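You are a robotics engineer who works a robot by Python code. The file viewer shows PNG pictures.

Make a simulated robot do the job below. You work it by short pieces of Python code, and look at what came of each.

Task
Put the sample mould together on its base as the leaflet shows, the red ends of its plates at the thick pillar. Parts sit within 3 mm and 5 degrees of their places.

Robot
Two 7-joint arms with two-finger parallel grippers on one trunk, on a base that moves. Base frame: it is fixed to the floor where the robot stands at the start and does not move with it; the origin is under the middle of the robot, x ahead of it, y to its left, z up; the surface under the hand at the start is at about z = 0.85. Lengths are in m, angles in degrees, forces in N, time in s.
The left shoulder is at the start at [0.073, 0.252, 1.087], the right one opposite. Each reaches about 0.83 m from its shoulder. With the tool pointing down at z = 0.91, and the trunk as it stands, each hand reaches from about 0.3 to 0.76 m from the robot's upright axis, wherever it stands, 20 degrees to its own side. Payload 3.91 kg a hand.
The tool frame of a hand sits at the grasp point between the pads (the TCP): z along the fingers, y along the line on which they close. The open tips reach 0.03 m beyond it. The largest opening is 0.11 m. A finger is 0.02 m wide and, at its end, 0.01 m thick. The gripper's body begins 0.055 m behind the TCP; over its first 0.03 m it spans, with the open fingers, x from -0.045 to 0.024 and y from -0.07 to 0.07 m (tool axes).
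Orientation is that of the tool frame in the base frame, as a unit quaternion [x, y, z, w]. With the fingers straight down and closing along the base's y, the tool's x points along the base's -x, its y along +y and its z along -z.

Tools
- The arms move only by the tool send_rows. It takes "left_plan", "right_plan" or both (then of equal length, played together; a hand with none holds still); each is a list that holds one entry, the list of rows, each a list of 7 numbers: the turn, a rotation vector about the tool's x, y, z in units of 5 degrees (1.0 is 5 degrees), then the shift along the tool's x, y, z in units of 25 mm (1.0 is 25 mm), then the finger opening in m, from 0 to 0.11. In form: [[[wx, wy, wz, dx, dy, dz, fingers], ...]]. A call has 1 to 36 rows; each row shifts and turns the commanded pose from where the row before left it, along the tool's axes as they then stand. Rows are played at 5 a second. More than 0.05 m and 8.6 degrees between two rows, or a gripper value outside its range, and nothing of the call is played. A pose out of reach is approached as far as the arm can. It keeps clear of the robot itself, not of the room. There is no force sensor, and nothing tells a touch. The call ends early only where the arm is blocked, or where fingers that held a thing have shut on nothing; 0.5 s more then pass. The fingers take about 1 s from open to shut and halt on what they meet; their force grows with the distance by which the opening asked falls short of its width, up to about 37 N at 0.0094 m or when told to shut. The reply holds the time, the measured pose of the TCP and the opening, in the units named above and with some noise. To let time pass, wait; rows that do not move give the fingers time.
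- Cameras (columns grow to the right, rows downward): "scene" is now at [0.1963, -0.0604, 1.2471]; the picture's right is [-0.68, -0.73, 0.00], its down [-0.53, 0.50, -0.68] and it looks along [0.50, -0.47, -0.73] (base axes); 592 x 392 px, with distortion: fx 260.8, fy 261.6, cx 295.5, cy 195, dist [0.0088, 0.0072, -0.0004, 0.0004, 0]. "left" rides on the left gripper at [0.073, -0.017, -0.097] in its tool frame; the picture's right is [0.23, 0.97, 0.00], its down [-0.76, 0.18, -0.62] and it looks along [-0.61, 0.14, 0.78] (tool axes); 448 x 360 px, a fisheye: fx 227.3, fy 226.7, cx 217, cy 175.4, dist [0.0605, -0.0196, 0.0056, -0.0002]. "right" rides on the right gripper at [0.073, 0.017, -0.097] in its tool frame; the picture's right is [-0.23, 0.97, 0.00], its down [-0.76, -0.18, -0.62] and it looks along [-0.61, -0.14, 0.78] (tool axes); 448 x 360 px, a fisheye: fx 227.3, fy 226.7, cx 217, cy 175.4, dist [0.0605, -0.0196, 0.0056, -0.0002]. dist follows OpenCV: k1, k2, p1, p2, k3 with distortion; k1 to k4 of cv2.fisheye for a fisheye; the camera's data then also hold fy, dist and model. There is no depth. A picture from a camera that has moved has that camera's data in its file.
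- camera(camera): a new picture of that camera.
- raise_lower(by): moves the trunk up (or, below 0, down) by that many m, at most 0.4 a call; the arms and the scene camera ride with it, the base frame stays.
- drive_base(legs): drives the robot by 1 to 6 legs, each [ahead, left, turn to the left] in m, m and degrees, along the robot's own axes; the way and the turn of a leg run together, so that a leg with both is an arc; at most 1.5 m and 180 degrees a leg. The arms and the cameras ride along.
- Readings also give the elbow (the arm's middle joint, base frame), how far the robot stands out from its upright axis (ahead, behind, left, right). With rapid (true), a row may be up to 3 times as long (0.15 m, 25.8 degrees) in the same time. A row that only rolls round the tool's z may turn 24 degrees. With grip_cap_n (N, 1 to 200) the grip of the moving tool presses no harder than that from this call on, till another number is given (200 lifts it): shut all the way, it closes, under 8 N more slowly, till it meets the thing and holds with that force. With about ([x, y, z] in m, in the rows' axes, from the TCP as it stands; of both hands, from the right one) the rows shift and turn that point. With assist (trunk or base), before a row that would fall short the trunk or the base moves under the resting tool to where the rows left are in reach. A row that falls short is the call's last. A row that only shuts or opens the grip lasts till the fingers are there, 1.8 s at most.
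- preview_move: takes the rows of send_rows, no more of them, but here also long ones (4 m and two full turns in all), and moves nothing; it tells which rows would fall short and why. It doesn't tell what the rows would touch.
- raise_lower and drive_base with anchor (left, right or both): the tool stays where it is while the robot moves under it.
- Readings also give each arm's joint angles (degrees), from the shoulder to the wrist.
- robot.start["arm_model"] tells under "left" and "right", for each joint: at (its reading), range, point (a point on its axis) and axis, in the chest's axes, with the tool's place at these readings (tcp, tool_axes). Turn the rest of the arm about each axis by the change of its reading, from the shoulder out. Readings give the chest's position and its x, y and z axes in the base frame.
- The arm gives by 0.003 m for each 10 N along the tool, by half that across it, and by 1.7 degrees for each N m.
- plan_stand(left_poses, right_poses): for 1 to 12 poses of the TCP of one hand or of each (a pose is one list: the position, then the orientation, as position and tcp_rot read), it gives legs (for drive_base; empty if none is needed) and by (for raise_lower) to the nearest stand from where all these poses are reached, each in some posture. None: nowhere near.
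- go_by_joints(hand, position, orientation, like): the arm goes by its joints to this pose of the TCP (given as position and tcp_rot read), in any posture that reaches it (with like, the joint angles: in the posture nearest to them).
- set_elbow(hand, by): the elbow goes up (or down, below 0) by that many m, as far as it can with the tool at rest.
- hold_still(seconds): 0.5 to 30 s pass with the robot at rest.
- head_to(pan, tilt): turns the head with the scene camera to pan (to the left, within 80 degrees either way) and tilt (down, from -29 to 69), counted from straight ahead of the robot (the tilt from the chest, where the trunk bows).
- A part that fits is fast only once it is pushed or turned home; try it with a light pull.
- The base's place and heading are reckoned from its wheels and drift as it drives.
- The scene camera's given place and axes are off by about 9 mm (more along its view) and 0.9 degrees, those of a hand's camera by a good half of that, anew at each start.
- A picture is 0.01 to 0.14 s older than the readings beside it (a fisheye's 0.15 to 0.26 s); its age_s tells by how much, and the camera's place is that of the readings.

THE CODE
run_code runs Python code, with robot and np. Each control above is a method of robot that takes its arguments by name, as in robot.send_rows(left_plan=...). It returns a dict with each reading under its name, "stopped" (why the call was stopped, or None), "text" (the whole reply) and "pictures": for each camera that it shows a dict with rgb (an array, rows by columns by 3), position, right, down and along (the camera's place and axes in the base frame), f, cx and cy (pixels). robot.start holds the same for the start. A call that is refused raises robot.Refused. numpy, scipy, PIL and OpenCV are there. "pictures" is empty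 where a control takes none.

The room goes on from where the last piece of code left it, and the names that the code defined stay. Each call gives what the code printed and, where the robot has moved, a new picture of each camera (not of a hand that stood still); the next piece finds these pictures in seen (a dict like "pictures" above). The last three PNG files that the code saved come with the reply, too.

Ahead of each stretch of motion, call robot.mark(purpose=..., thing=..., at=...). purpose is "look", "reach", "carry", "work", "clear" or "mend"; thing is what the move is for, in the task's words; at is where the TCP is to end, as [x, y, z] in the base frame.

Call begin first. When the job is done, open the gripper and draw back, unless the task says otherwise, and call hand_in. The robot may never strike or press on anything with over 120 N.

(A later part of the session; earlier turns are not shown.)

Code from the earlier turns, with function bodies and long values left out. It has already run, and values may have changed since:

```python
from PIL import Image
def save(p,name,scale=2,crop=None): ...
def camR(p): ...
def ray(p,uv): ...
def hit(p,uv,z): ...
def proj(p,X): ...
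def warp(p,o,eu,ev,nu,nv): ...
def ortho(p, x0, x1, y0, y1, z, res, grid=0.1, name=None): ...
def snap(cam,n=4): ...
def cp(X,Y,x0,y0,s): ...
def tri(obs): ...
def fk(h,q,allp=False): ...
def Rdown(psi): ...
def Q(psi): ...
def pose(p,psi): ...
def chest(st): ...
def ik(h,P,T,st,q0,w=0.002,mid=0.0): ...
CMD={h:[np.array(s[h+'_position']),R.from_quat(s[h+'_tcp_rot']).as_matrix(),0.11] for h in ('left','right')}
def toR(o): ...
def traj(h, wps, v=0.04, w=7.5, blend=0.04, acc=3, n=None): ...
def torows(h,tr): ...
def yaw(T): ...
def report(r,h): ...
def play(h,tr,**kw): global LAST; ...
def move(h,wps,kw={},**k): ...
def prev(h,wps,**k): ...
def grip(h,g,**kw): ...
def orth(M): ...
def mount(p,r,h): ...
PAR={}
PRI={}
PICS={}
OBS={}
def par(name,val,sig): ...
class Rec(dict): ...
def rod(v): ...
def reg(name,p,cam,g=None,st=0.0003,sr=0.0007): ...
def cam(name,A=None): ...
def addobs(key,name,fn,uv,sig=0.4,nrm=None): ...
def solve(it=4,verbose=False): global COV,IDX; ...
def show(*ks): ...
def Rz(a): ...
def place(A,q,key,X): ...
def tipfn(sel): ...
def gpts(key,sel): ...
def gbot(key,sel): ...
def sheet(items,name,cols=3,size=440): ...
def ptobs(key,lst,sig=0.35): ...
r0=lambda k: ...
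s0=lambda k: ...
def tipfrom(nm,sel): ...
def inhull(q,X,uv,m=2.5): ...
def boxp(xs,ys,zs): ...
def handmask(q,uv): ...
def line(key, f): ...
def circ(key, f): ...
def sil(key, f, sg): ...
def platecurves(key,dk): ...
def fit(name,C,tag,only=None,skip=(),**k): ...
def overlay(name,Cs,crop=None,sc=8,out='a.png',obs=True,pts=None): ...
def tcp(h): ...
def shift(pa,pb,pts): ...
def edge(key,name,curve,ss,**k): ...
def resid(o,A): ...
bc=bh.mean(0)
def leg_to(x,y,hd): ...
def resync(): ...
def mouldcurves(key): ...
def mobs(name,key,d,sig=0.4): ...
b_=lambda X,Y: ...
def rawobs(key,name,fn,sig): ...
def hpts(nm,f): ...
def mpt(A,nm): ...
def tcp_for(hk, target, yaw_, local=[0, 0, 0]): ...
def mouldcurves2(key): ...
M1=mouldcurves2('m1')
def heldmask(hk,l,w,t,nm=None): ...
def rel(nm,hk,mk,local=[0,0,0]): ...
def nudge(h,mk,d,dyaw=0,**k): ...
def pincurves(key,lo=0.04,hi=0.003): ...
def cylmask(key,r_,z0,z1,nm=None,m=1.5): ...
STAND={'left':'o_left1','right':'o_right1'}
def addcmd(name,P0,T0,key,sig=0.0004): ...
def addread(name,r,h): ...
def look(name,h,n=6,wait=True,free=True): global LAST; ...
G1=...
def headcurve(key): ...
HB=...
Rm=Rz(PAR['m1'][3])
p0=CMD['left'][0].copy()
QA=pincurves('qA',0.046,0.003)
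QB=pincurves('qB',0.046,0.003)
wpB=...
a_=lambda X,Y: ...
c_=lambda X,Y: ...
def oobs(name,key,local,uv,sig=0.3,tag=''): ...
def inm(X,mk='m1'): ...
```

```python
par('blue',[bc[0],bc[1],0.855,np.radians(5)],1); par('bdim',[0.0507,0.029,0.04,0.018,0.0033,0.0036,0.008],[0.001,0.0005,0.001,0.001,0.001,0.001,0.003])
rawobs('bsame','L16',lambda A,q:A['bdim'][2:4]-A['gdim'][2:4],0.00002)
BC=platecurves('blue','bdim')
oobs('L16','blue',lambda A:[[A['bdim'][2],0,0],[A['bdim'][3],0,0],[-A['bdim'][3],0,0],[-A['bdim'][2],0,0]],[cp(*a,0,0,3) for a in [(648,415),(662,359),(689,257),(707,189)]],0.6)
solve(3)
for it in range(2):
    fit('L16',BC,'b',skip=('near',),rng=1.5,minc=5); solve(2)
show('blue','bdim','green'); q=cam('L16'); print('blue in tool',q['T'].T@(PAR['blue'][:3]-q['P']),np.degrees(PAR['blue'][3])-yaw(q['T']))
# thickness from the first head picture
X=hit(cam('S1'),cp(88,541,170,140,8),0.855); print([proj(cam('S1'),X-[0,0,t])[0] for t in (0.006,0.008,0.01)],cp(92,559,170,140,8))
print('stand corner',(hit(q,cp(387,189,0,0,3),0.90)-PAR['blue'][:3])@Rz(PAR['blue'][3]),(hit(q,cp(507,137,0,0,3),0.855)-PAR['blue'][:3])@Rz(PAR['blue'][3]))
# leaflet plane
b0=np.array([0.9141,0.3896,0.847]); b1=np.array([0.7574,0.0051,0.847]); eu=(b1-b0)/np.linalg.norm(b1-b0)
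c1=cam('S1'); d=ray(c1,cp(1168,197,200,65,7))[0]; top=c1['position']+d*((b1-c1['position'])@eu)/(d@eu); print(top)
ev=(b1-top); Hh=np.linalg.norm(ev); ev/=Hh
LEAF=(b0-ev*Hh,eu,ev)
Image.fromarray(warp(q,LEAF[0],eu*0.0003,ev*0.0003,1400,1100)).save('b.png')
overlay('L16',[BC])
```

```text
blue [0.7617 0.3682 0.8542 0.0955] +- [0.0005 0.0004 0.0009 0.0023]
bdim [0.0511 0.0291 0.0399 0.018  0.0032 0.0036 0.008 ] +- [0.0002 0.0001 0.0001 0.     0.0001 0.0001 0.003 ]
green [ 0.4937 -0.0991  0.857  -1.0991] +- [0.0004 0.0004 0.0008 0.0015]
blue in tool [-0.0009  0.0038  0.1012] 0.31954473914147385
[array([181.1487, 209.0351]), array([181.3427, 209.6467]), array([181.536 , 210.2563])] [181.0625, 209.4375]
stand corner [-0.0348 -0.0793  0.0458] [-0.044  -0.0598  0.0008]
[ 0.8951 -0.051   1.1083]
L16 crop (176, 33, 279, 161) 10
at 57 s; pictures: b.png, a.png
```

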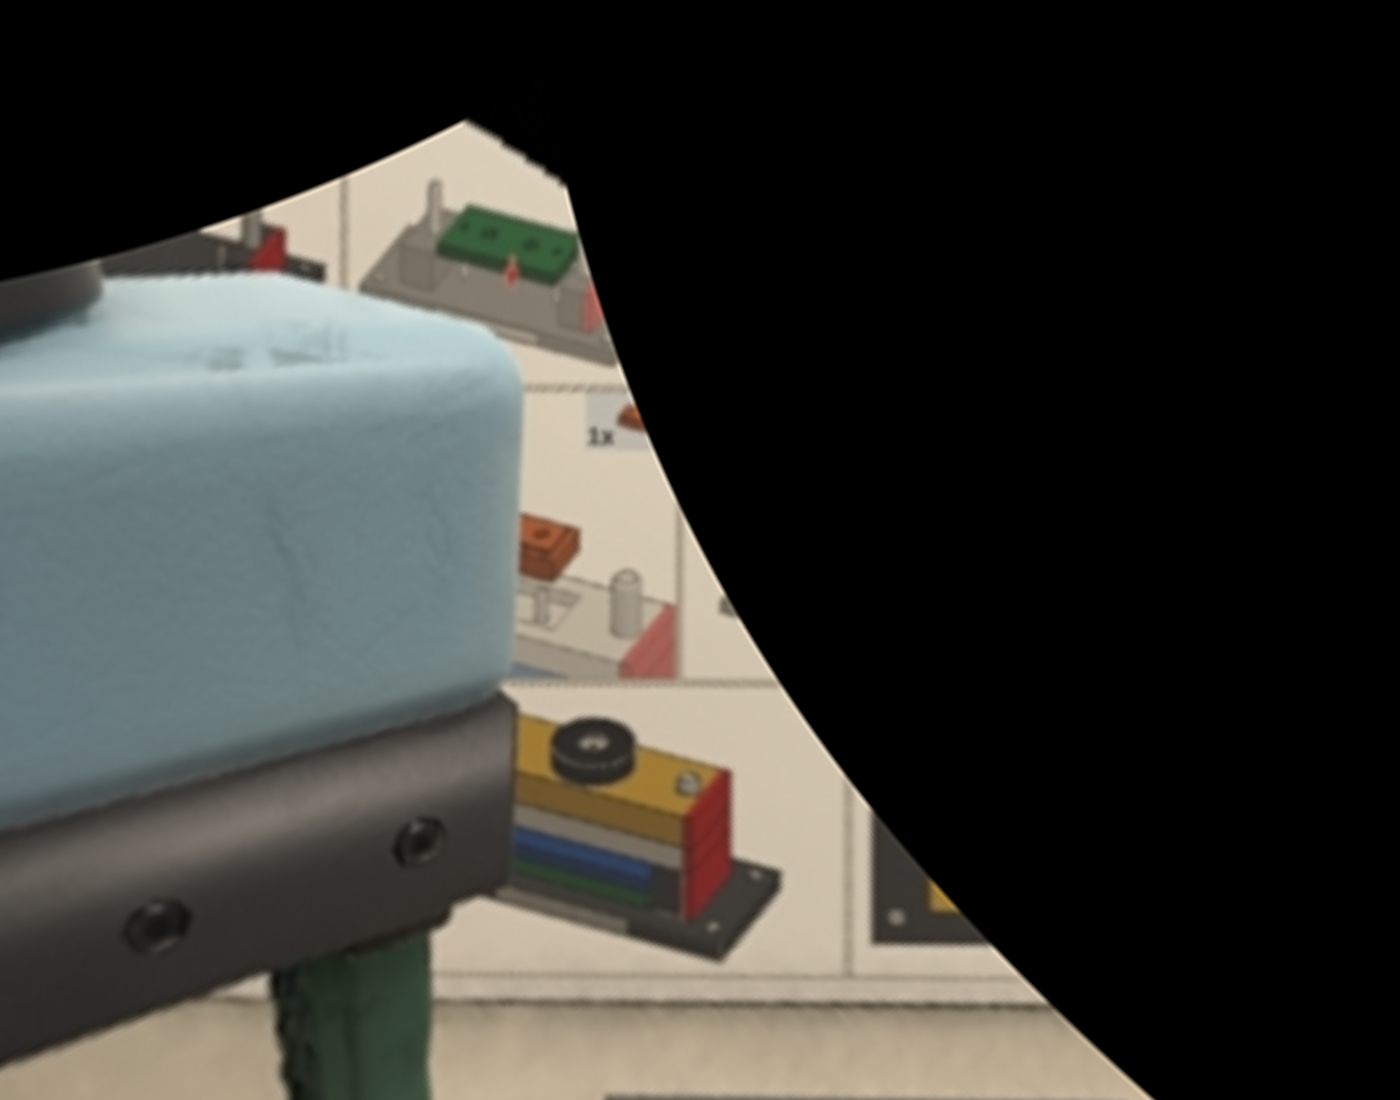

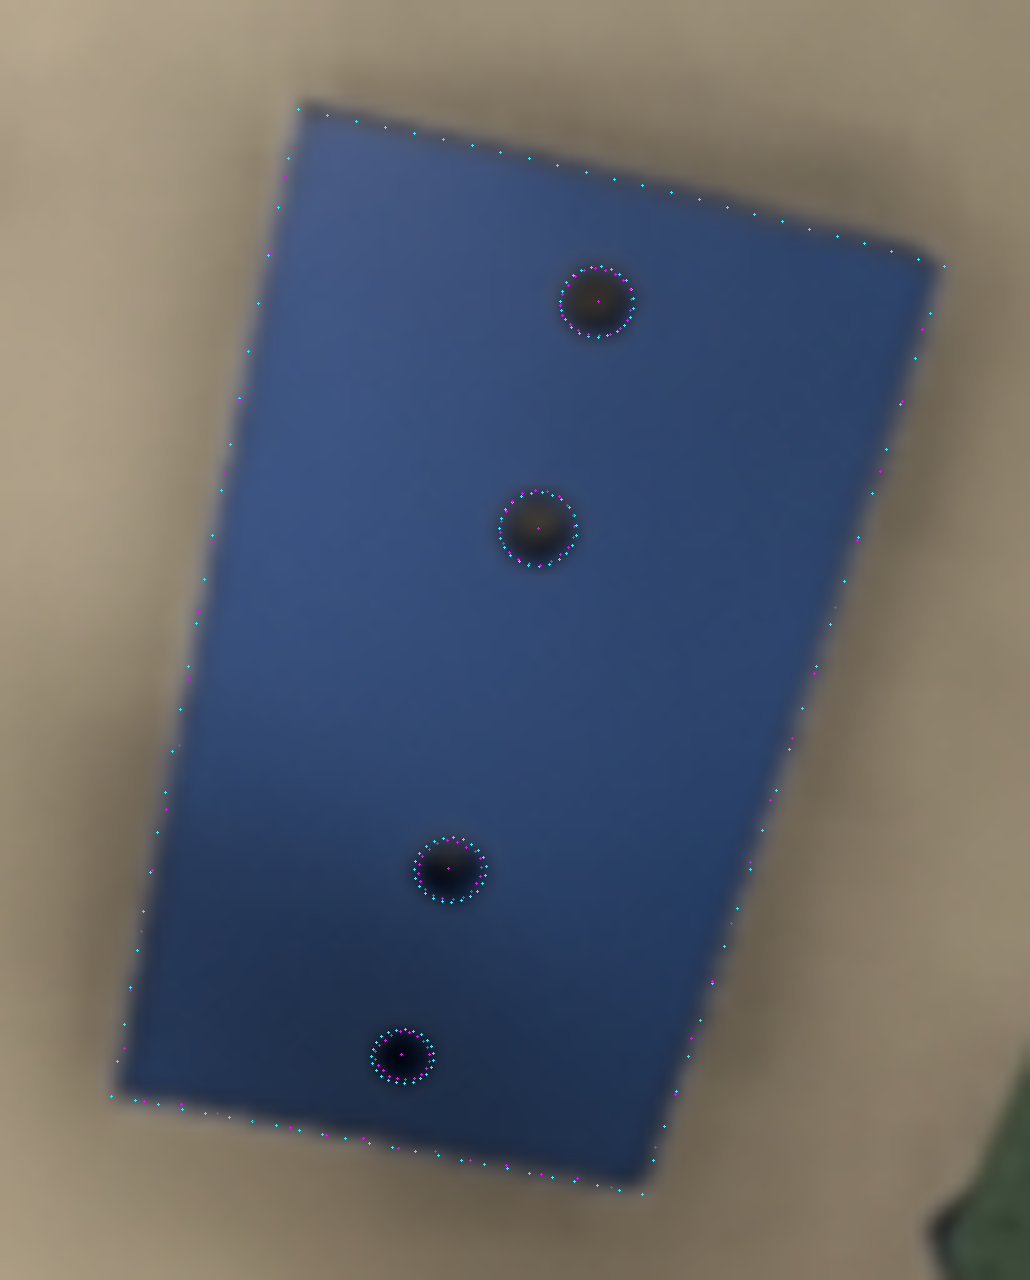

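```python
tg=CMD['left'][0]+CMD['left'][1]@[-0.0009,0.0036,0.0745]
r=move('left',[(tg+[0,0,0.035],5.32,0.074),(tg,None,0.072)],v=0.02)
r=grip('left',0.045,grip_cap_n=200)
look('L17','left')
q=cam('L17'); d=q['T'].T@(PAR['blue'][:3]-q['P']); print(d)
par('h_blue',[-d[0],d[1],-d[2],0,0,0],[0.01,0.01,0.01,0.02,0.003,0.003])
HBl=platecurves('h_blue','bdim')
for rg in (2.5,1.5):
    fit('L17',HBl,'hb',skip=('near','far'),rng=rg,minc=4); solve(3)
solve(1,['L17']); show('h_blue','bdim'); overlay('L17',[HBl])
```

```text
left t 58.3 stop None pos [0.7597, 0.3688, 0.8821] err mm [-2.8  0.6  1.6] rot err [ 0.11  0.01 -0.16] psi 5.2 grip 0.0741
   q [105.2, 110.6, -86.8, 69.3, 99.1, -81.4, 11.2] elbow [0.4538, 0.3717, 1.1117] base [0.0365, -0.025, -48.0] chest [0.0743, -0.0641, 1.0985]
left t 58.9 stop None pos [0.7597, 0.3689, 0.8822] err mm [-2.8  0.7  1.7] rot err [-0.    0.   -0.16] psi 5.2 grip 0.0573
   q [105.2, 110.6, -86.8, 69.3, 99.1, -81.4, 11.2] elbow [0.4538, 0.3717, 1.1117] base [0.0365, -0.025, -48.0] chest [0.0742, -0.0641, 1.0985]
L17 read [0.7597 0.3688 0.8822] minus cmd [-2.8  0.6  1.7] grip 0.0572
[-0.0006 -0.0003  0.0269]
('L17', 'read') [ 0. -0. -0. -0.  0.  0.]
('L17', 'cmd') [-0.  0.  0.  0. -0. -0.]
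('L17', 'hbl') n9 mean 0.03 rms 0.10
('L17', 'hbr') n5 mean -0.07 rms 0.17
('L17', 'hbg+') n20 mean 0.02 rms 0.09
('L17', 'hbp+') n20 mean 0.05 rms 0.16
('L17', 'hbp-') n20 mean -0.02 rms 0.11
('L17', 'hbg-') n20 mean 0.07 rms 0.16
h_blue [ 0.0006  0.0002 -0.0268  0.0008  0.0002  0.0002] +- [0.0004 0.0001 0.0007 0.0019 0.0029 0.0027]
bdim [0.0511 0.0291 0.0399 0.018  0.0033 0.0036 0.008 ] +- [0.0002 0.0001 0.0001 0.     0.     0.0001 0.003 ]
L17 crop (162, 46, 300, 210) 7
at 59 s; pictures: scene, left, a.png
```

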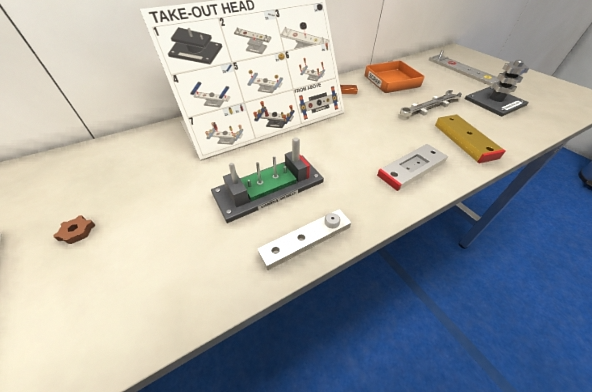

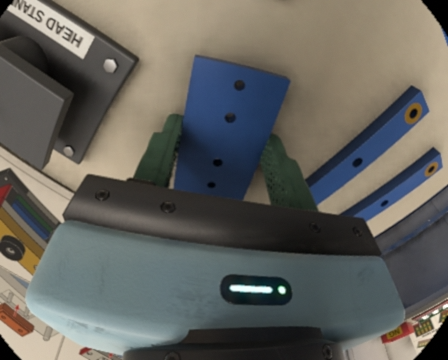

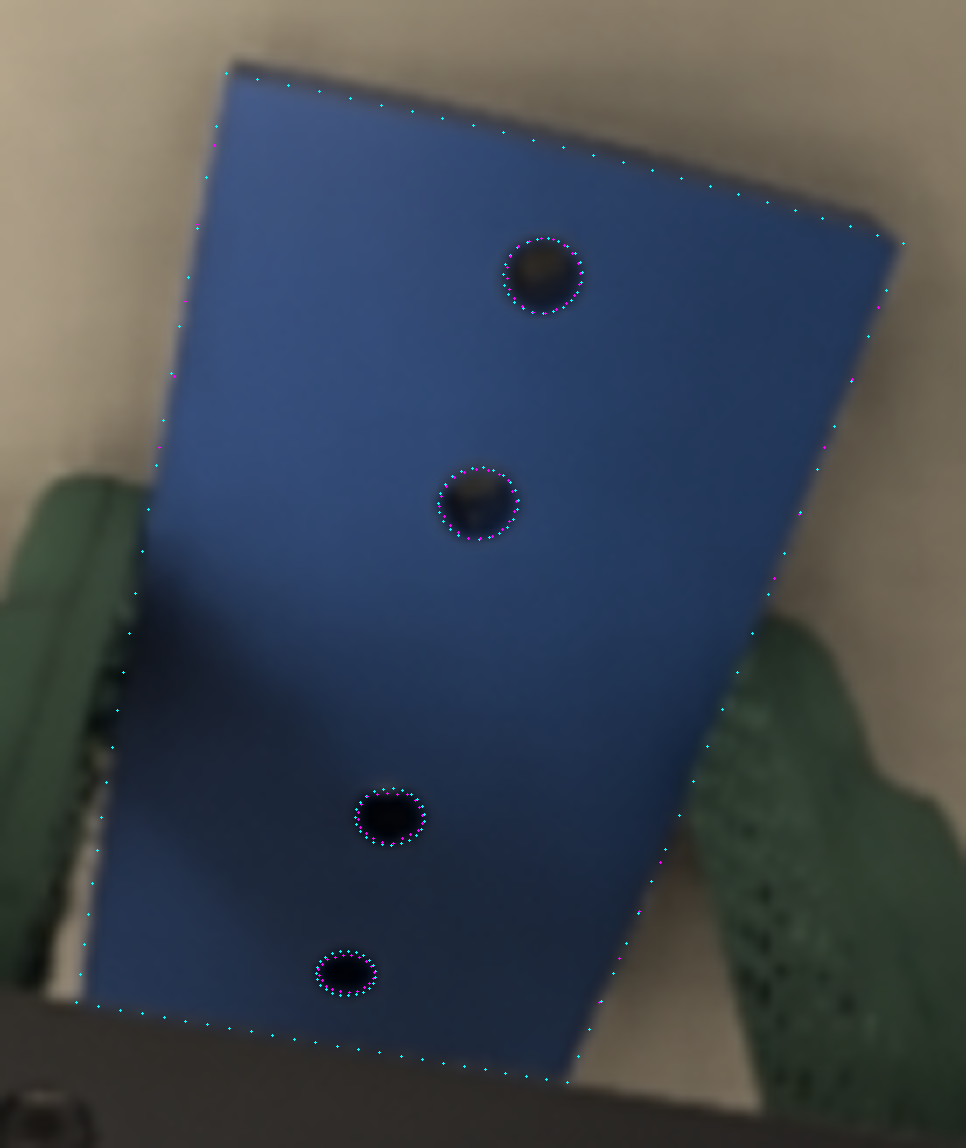

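```python
def cmd_for(h,hk,target,yaw_,local=[0,0,0]):
    tg,psi=tcp_for(hk,target,yaw_,local); o=PAR[STAND[h]]
    return tg-o[:3],psi-np.degrees(o[5])
m=PAR['m1']; tg,psi=cmd_for('left','h_blue',place(PAR,None,'m1',[-0.0001,0.0002,0.0622+0.004+0.008])[0],m[3]); print(tg,psi)
wp=[([CMD['left'][0][0],CMD['left'][0][1],1.0],None,None),([0.70,0.27,1.008],-10,None),([0.63,0.02,1.008],-45,None),([0.56,-0.25,1.008],-85,None),([tg[0],tg[1],1.008],psi,None),(tg+[0,0,0.008],psi,None)]
if prev('left',wp,v=0.04,blend=0.05):
    robot.mark(purpose="carry",thing="blue plate",at=[tg[0],tg[1],0.906])
    tr=traj('left',wp,v=0.04,blend=0.05,acc=4); tr+=[(tg+[0,0,dz],tr[-1][1],tr[-1][2]) for dz in (0.0025,0.0)]
    r=play('left',tr)
    look('L18','left'); look('S18','scene',wait=False)
    bm=heldmask('h_blue',0.051,0.029,0.008)
    for rg in (2.5,1.5):
        fit('L18',M1,'m',only=('T-','k-i','P-l','P-r','s-l','s+r'),rng=rg,minc=3,mask=bm,quiet=True)
        fit('L18',HBl,'hb',skip=('near','far'),rng=1.5,minc=4); solve(3)
    solve(1,['L18']); rel('L18','h_blue','m1')
    overlay('L18',[M1,HBl],crop=(150,0,330,215),sc=6,pts=[PAR['qA'][:3],PAR['qB'][:3]]); save(PICS['S18'],'b.png',9,(200,122,332,227))
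```

```text
[ 0.4474 -0.4697  0.9617] -113.14127999175798
29 every row is in reach
left t 66.2 stop None pos [0.4463, -0.4698, 0.9609] err mm [-1.1 -0.1 -0.8] rot err [0.03 0.16 0.14] psi -113.0 grip 0.0572
   q [124.3, 2.6, -83.4, 57.4, 89.5, -97.6, -10.1] elbow [0.487, -0.1646, 1.1092] base [0.0365, -0.025, -48.0] chest [0.0752, -0.0649, 1.0955]
L18 read [ 0.4463 -0.4698  0.961 ] minus cmd [-1.1 -0.1 -0.7] grip 0.0572
('L18', 'read') [ 0.  0.  0. -0. -0. -0.]
('L18', 'cmd') [-0.  0. -0. -0.  0.  0.]
('L18', 'ms-l') n20 mean 0.07 rms 0.23
('L18', 'mP-l') n14 mean 0.01 rms 0.07
('L18', 'mP-r') n14 mean -0.00 rms 0.03
('L18', 'mk-i') n6 mean 0.07 rms 0.25
('L18', 'mT-') n17 mean -0.05 rms 0.16
('L18', 'hbl') n9 mean 0.04 rms 0.11
('L18', 'hbr') n5 mean -0.08 rms 0.20
('L18', 'hbg+') n20 mean -0.05 rms 0.09
('L18', 'hbp+') n20 mean 0.03 rms 0.15
('L18', 'hbp-') n19 mean 0.02 rms 0.17
('L18', 'hbg-') n20 mean -0.03 rms 0.27
L18 h_blue in m1 mm [-0.63 -0.48 73.6 ] yaw 0.06 pitch 0.05 roll -0.05 | fit-read mm [0.15 0.88 0.2 ] fit-campose [-0.37  0.01  0.07]
at 67 s; pictures: scene, left, a.png, b.png
```

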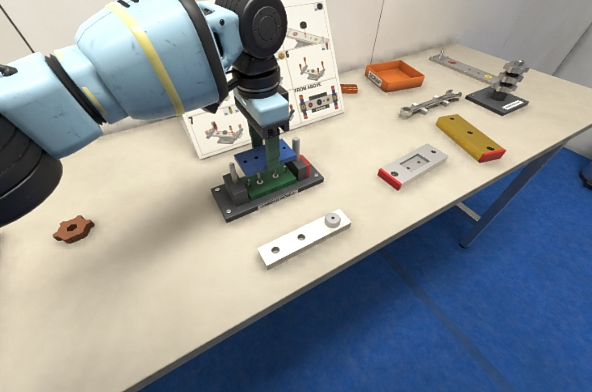

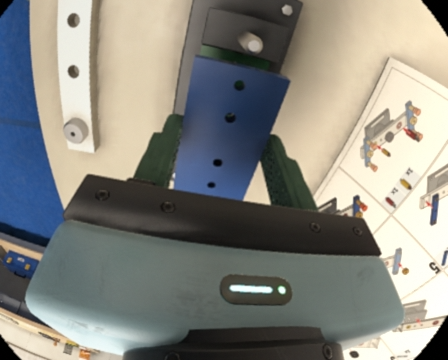

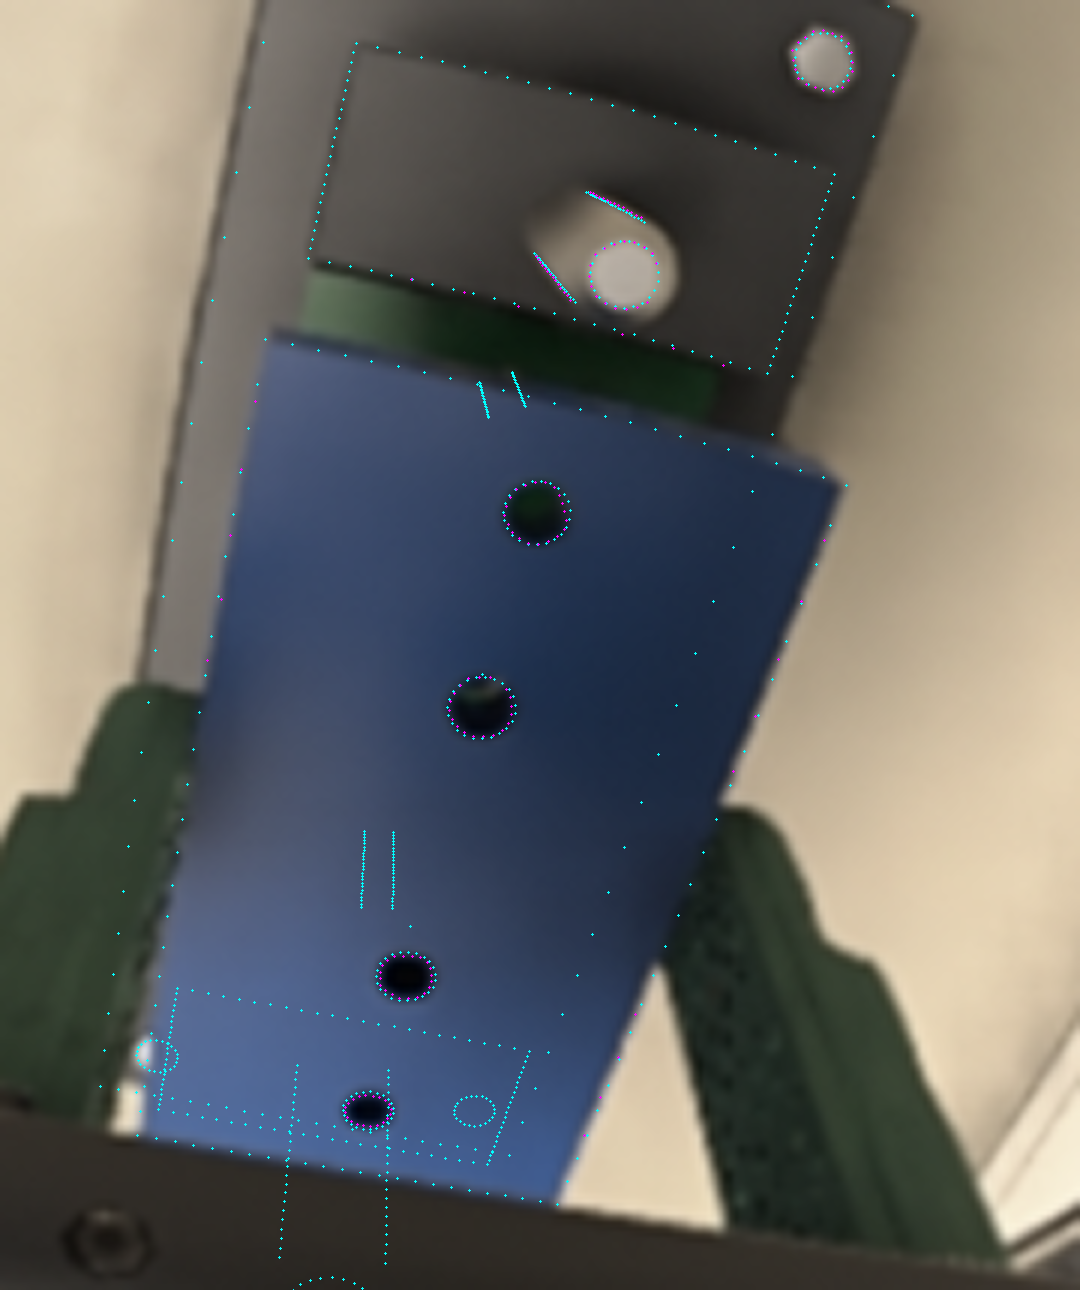

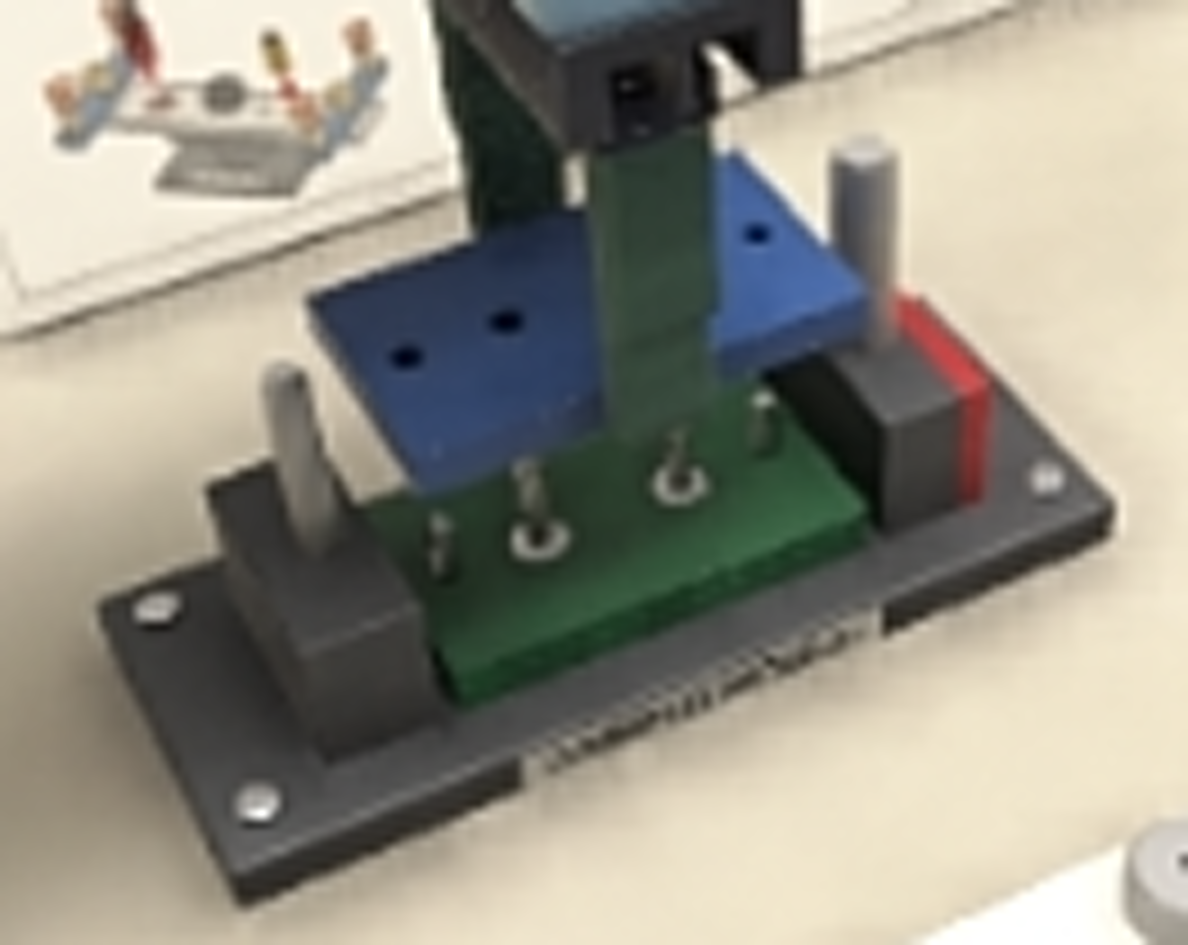

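```python
p0=CMD['left'][0].copy(); Rm=Rz(PAR['m1'][3]); dxy=[0.00045,0.00055]
r=move('left',[(p0+Rm@(dxy+[-0.001]),None,None),(p0+Rm@(dxy+[-0.0085]),None,None)],v=0.002)
ez=r['left_position'][2]-CMD['left'][0][2]
if ez<0.002:
    r=nudge('left','m1',[0,0,-0.027],v=0.006)
look('L19','left'); look('S19','scene',wait=False)
for rg in (2.5,1.5):
    fit('L19',M1,'m',only=('T-','k-i','P-l','P-r','s-l'),rng=rg,minc=3,mask=bm,quiet=True)
    fit('L19',HBl,'hb',only=('l','r','g-'),rng=1.5,minc=4); solve(3)
solve(1,['L19']); rel('L19','h_blue','m1')
overlay('L19',[M1,HBl],crop=(150,0,330,215),sc=6,pts=[PAR['qA'][:3],PAR['qB'][:3]]); save(PICS['S19'],'b.png',9,(200,122,332,227))
```

```text
left t 68.4 stop None pos [0.4474, -0.4687, 0.9531] err mm [-0.3  1.6 -0.1] rot err [0.03 0.16 0.14] psi -113.0 grip 0.0572
   q [123.6, 2.4, -83.6, 57.1, 89.0, -97.0, -10.3] elbow [0.4836, -0.1693, 1.1056] base [0.0365, -0.025, -48.0] chest [0.0752, -0.0649, 1.0955]
left t 70.3 stop None pos [0.4481, -0.4705, 0.9267] err mm [ 0.4 -0.2  0.5] rot err [0.03 0.16 0.14] psi -113.0 grip 0.0572
   q [121.0, 2.8, -84.2, 57.9, 87.3, -95.0, -10.0] elbow [0.4878, -0.166, 1.0897] base [0.0365, -0.025, -48.0] chest [0.0752, -0.0649, 1.0955]
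L19 read [ 0.4479 -0.4705  0.9266] minus cmd [ 0.2 -0.2  0.4] grip 0.0572
('L19', 'read') [-0.  0. -0. -0. -0. -0.]
('L19', 'cmd') [ 0. -0.  0. -0.  0.  0.]
('L19', 'ms-l') n15 mean 0.18 rms 0.33
('L19', 'mP-l') n14 mean 0.03 rms 0.30
('L19', 'mP-r') n14 mean -0.02 rms 0.05
('L19', 'mk-i') n7 mean -0.07 rms 0.19
('L19', 'mT-') n16 mean -0.13 rms 0.33
('L19', 'hbl') n9 mean 0.02 rms 0.10
('L19', 'hbr') n5 mean -0.04 rms 0.24
('L19', 'hbg-') n20 mean 0.05 rms 0.14
L19 h_blue in m1 mm [ 0.36  0.77 38.78] yaw 0.06 pitch 0.06 roll -0.06 | fit-read mm [-0.65  0.15 -0.26] fit-campose [-0.16  0.69  0.79]
at 71 s; pictures: scene, left, a.png, b.png
```

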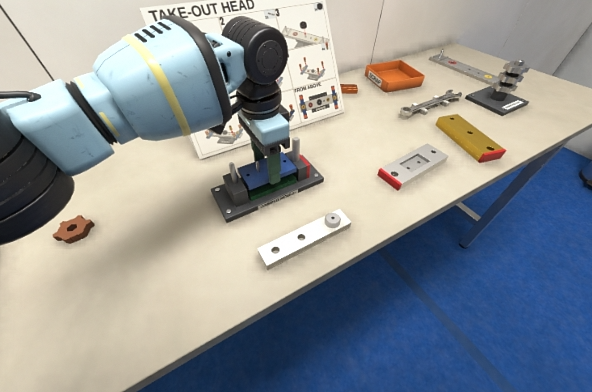

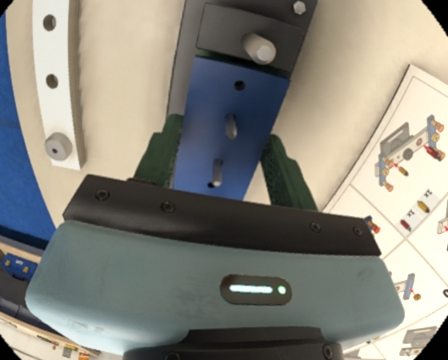

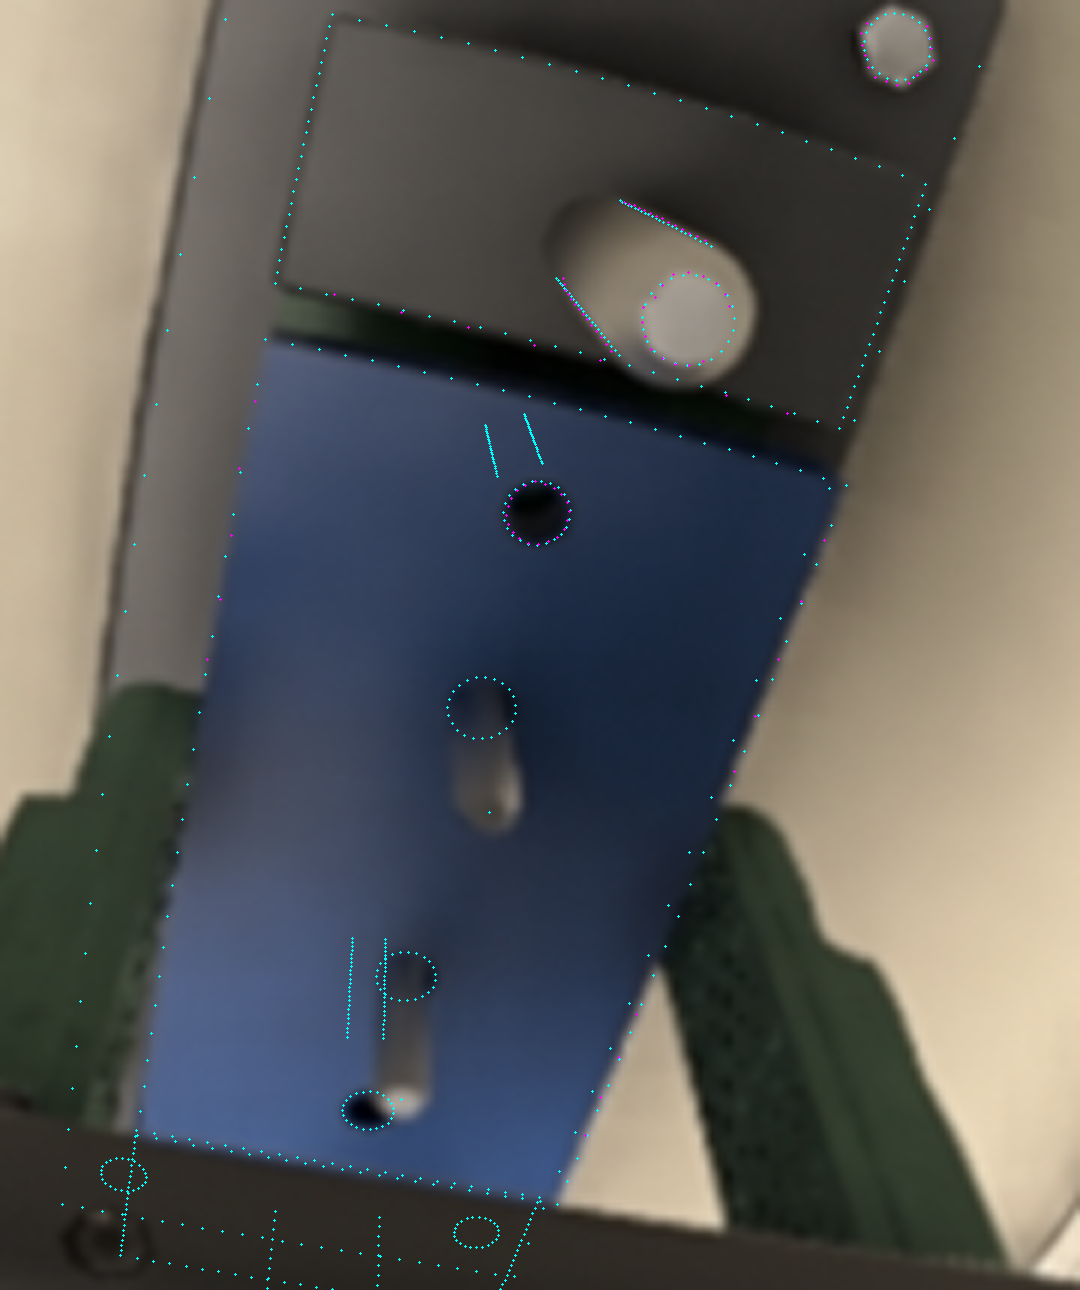

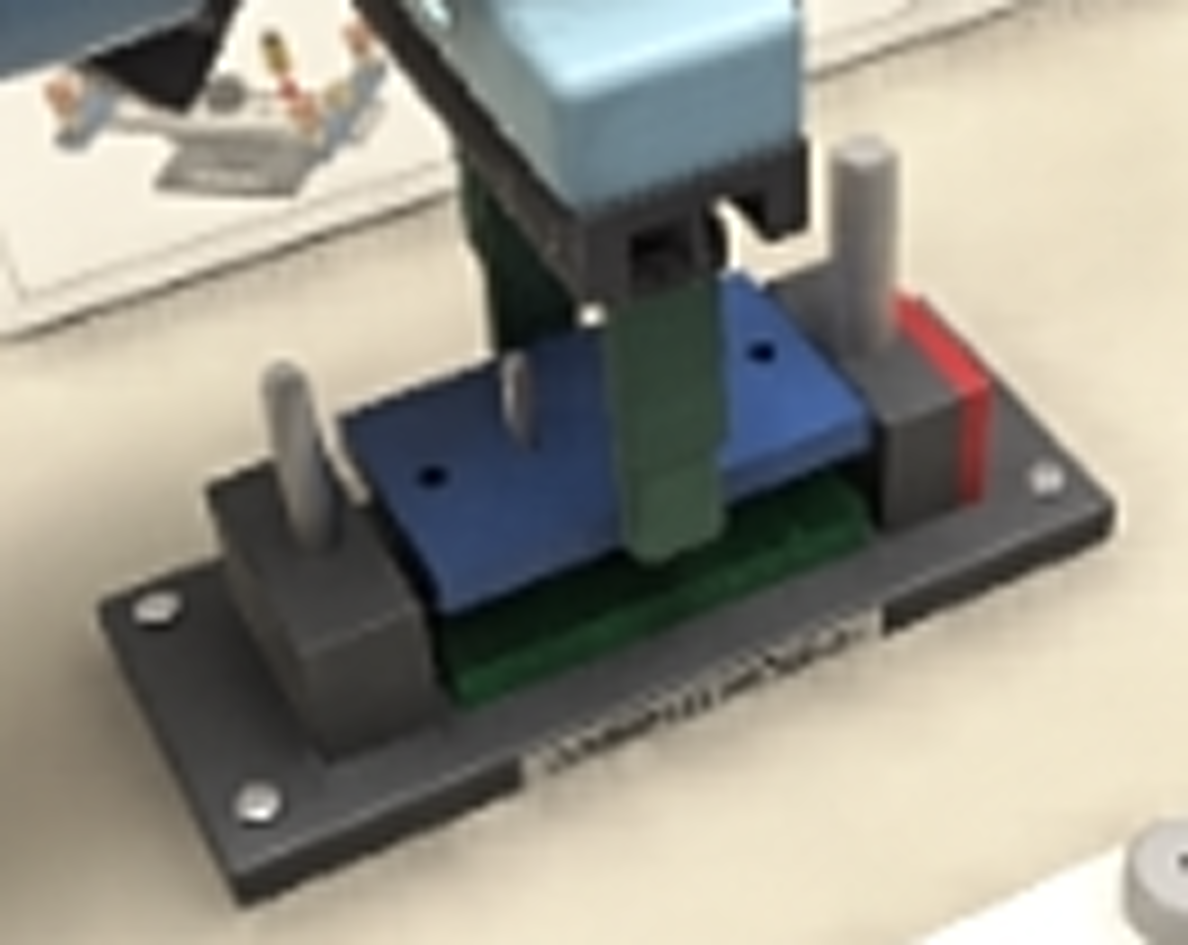

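```python
p0=CMD['left'][0].copy(); dxy=[-0.0003,-0.0006]
r=move('left',[(p0+Rm@(dxy+[-0.002]),None,None),(p0+Rm@(dxy+[-0.0095]),None,None)],v=0.003)
ez=r['left_position'][2]-CMD['left'][0][2]
if ez<0.0025:
    r=nudge('left','m1',[0,0,-0.0115],v=0.004)
look('L20','left',free=False); look('S20','scene',wait=False)
for rg in (2.5,1.5):
    fit('L20',M1,'m',only=('T-','k-i','P-l','P-r','s-l'),rng=rg,minc=3,quiet=True)
    fit('L20',HBl,'hb',only=('l','r'),rng=1.5,minc=4,quiet=True); solve(3)
rel('L20','h_blue','m1'); print((resid(OBS[('L20','cmd')],PAR)*OBS[('L20','cmd')]['sig']*1000).round(2))
overlay('L20',[M1,HBl],crop=(150,0,330,215),sc=6,pts=[PAR['qA'][:3],PAR['qB'][:3]]); save(PICS['S20'],'b.png',9,(200,122,332,227))
```

```text
left t 72.4 stop None pos [0.4461, -0.4706, 0.9172] err mm [-1.2 -0.8  0.5] rot err [0.03 0.16 0.14] psi -113.0 grip 0.0572
   q [120.1, 3.0, -84.5, 58.6, 86.7, -94.3, -9.7] elbow [0.4886, -0.1666, 1.0822] base [0.0365, -0.025, -48.0] chest [0.0752, -0.0649, 1.0955]
left t 73.5 stop None pos [0.4475, -0.4696, 0.9085] err mm [0.2 0.2 3.3] rot err [0.1  0.06 0.14] psi -113.0 grip 0.0572
   q [119.2, 3.0, -84.7, 58.6, 86.0, -93.6, -9.7] elbow [0.4855, -0.164, 1.0778] base [0.0365, -0.025, -48.0] chest [0.0749, -0.0646, 1.0956]
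L20 read [ 0.4474 -0.4697  0.9085] minus cmd [0.1 0.1 3.3] grip 0.0572
L20 h_blue in m1 mm [ 0.14 -0.22 20.1 ] yaw 0.07 pitch 0.01 roll 0.00 | fit-read mm [-0.96 -0.08 -0.81] fit-campose [-0.01  0.34 -0.12]
[-0.28  0.    2.43  0.09 -0.24  1.08]
at 74 s; pictures: scene, left, a.png, b.png
```

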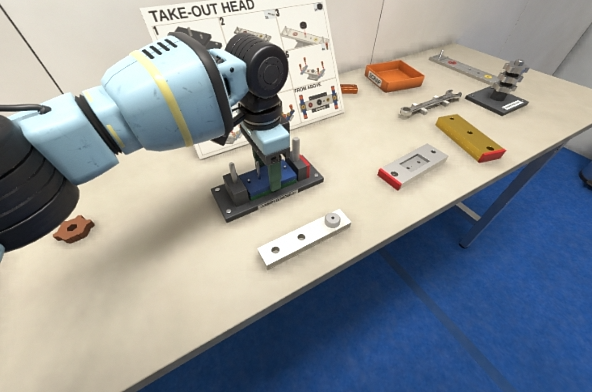

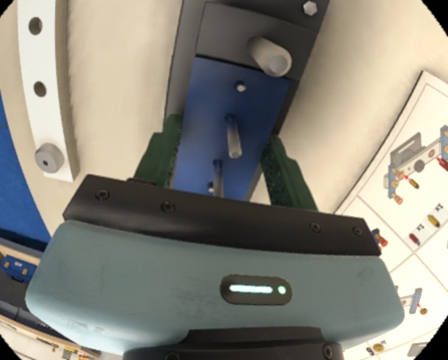

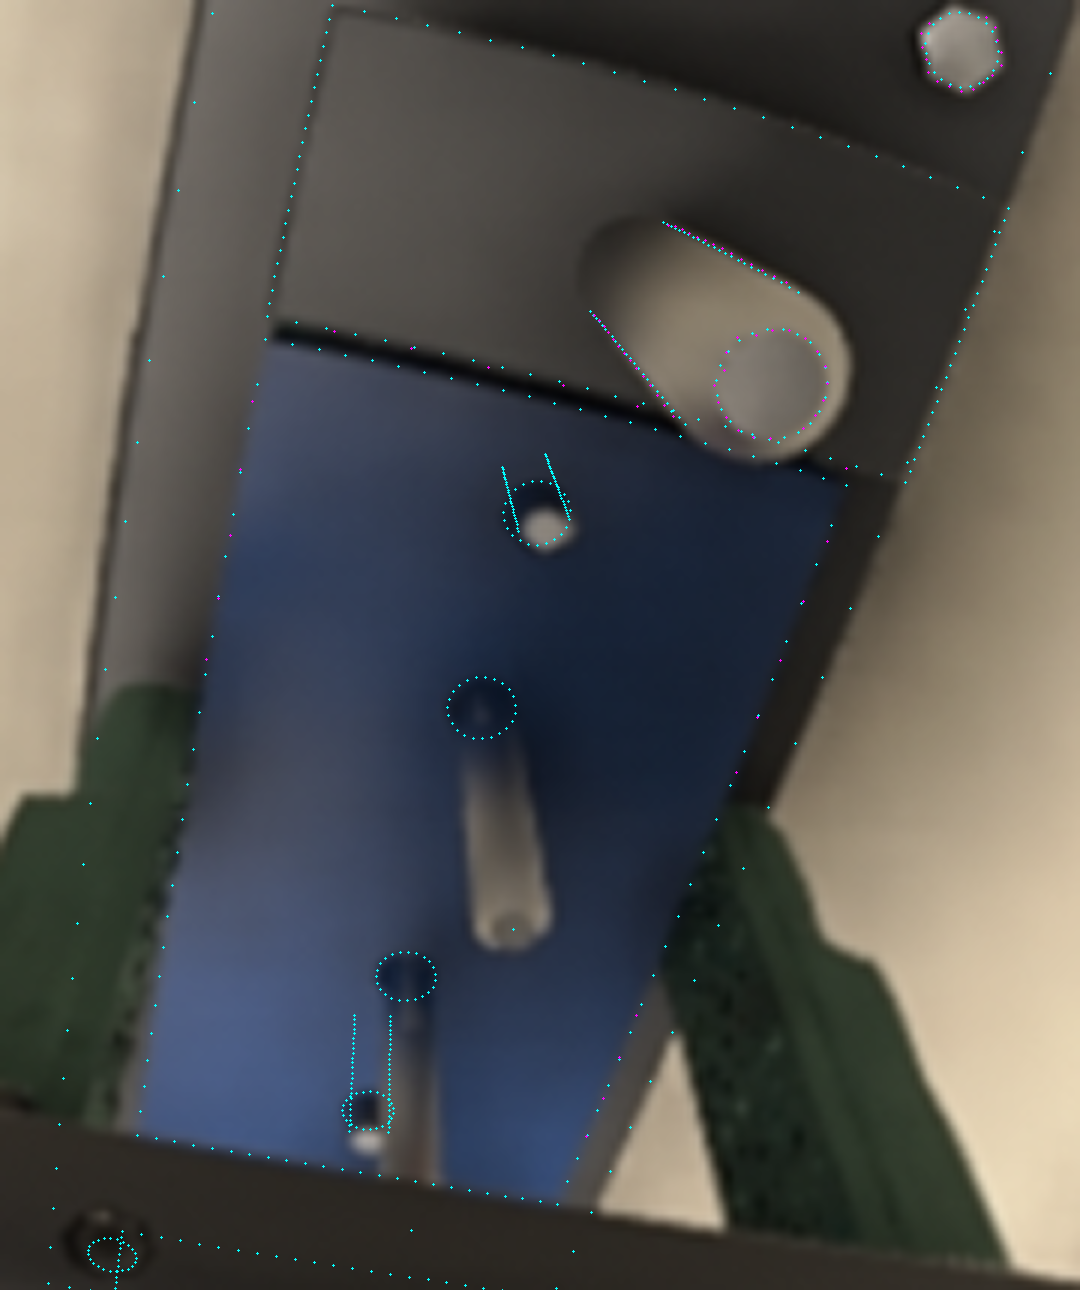

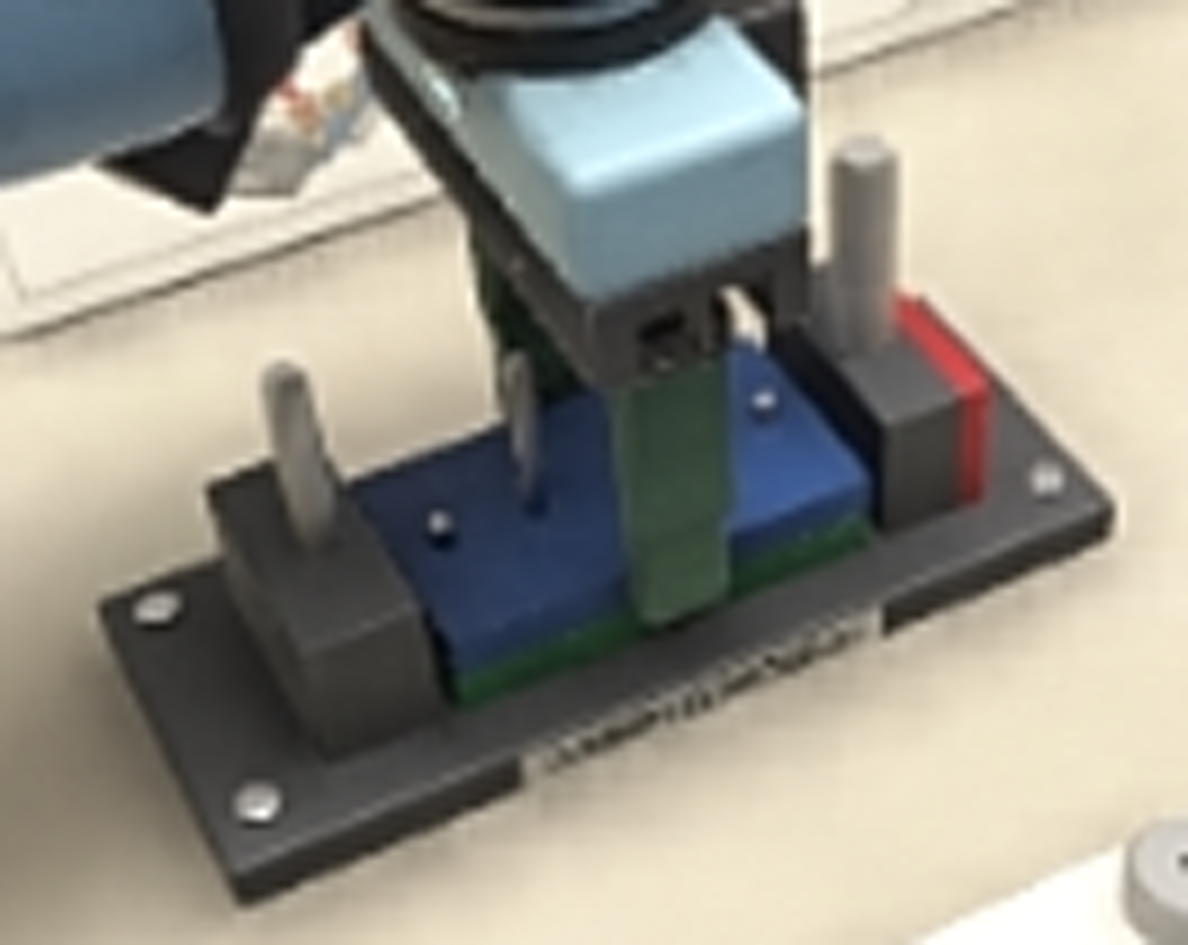

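```python
PAR['bdim'][6]=0.01; PRI['bdim'][0][6]=0.01
p0=CMD['left'][0].copy(); rc=PAR['ring0'].copy(); print(rc)
robot.mark(purpose="clear",thing="blue plate",at=list(p0+[0,0,0.08]))
r=play('left',[(p0+[0,0,0.002],CMD['left'][1],0.07),(p0+[0,0,0.002],CMD['left'][1],0.07)])
wp=[(p0+[0,0,0.1],None,0.075),([0.56,-0.25,1.005],-85,0.08),([0.66,-0.02,1.005],-40,None),([rc[0],rc[1],1.0],-23,None),([rc[0],rc[1],0.935],-23,0.078)]
if prev('left',wp,v=0.04,w=8,blend=0.035):
    robot.mark(purpose="reach",thing="locating ring",at=[rc[0],rc[1],0.882])
    r=move('left',wp,v=0.04,w=8,blend=0.035)
    look('L21','left'); look('S21','scene',wait=False)
    save(PICS['L21'],'a.png',3); save(PICS['S21'],'b.png',9,(200,122,332,227))
    ortho(cam('S21'),0.0,0.7,-1.2,-0.55,0.862,0.0006,grid=0.05,name='c.png')
```

```text
[0.7122 0.0747 0.8632]
left t 75.0 stop None pos [0.4475, -0.4697, 0.9082] err mm [0.2 0.1 1. ] rot err [0.1  0.06 0.14] psi -113.0 grip 0.0701
   q [119.2, 3.0, -84.7, 58.6, 86.0, -93.6, -9.7] elbow [0.4901, -0.1644, 1.0779] base [0.0365, -0.025, -48.0] chest [0.0751, -0.0648, 1.0955]
22 every row is in reach
left t 79.8 stop None pos [0.7109, 0.0738, 0.9355] err mm [-1.3 -0.9  0.5] rot err [-0.    0.   -0.18] psi -23.2 grip 0.0773
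   q [114.2, 94.9, -77.4, 104.2, 92.1, -95.9, 34.2] elbow [0.5223, 0.3148, 1.0933] base [0.0365, -0.025, -48.0] chest [0.0758, -0.0652, 1.0963]
L21 read [0.7108 0.0737 0.9358] minus cmd [-1.4 -1.   0.8] grip 0.0773
at 80 s; pictures: scene, left, a.png, b.png, c.png
```

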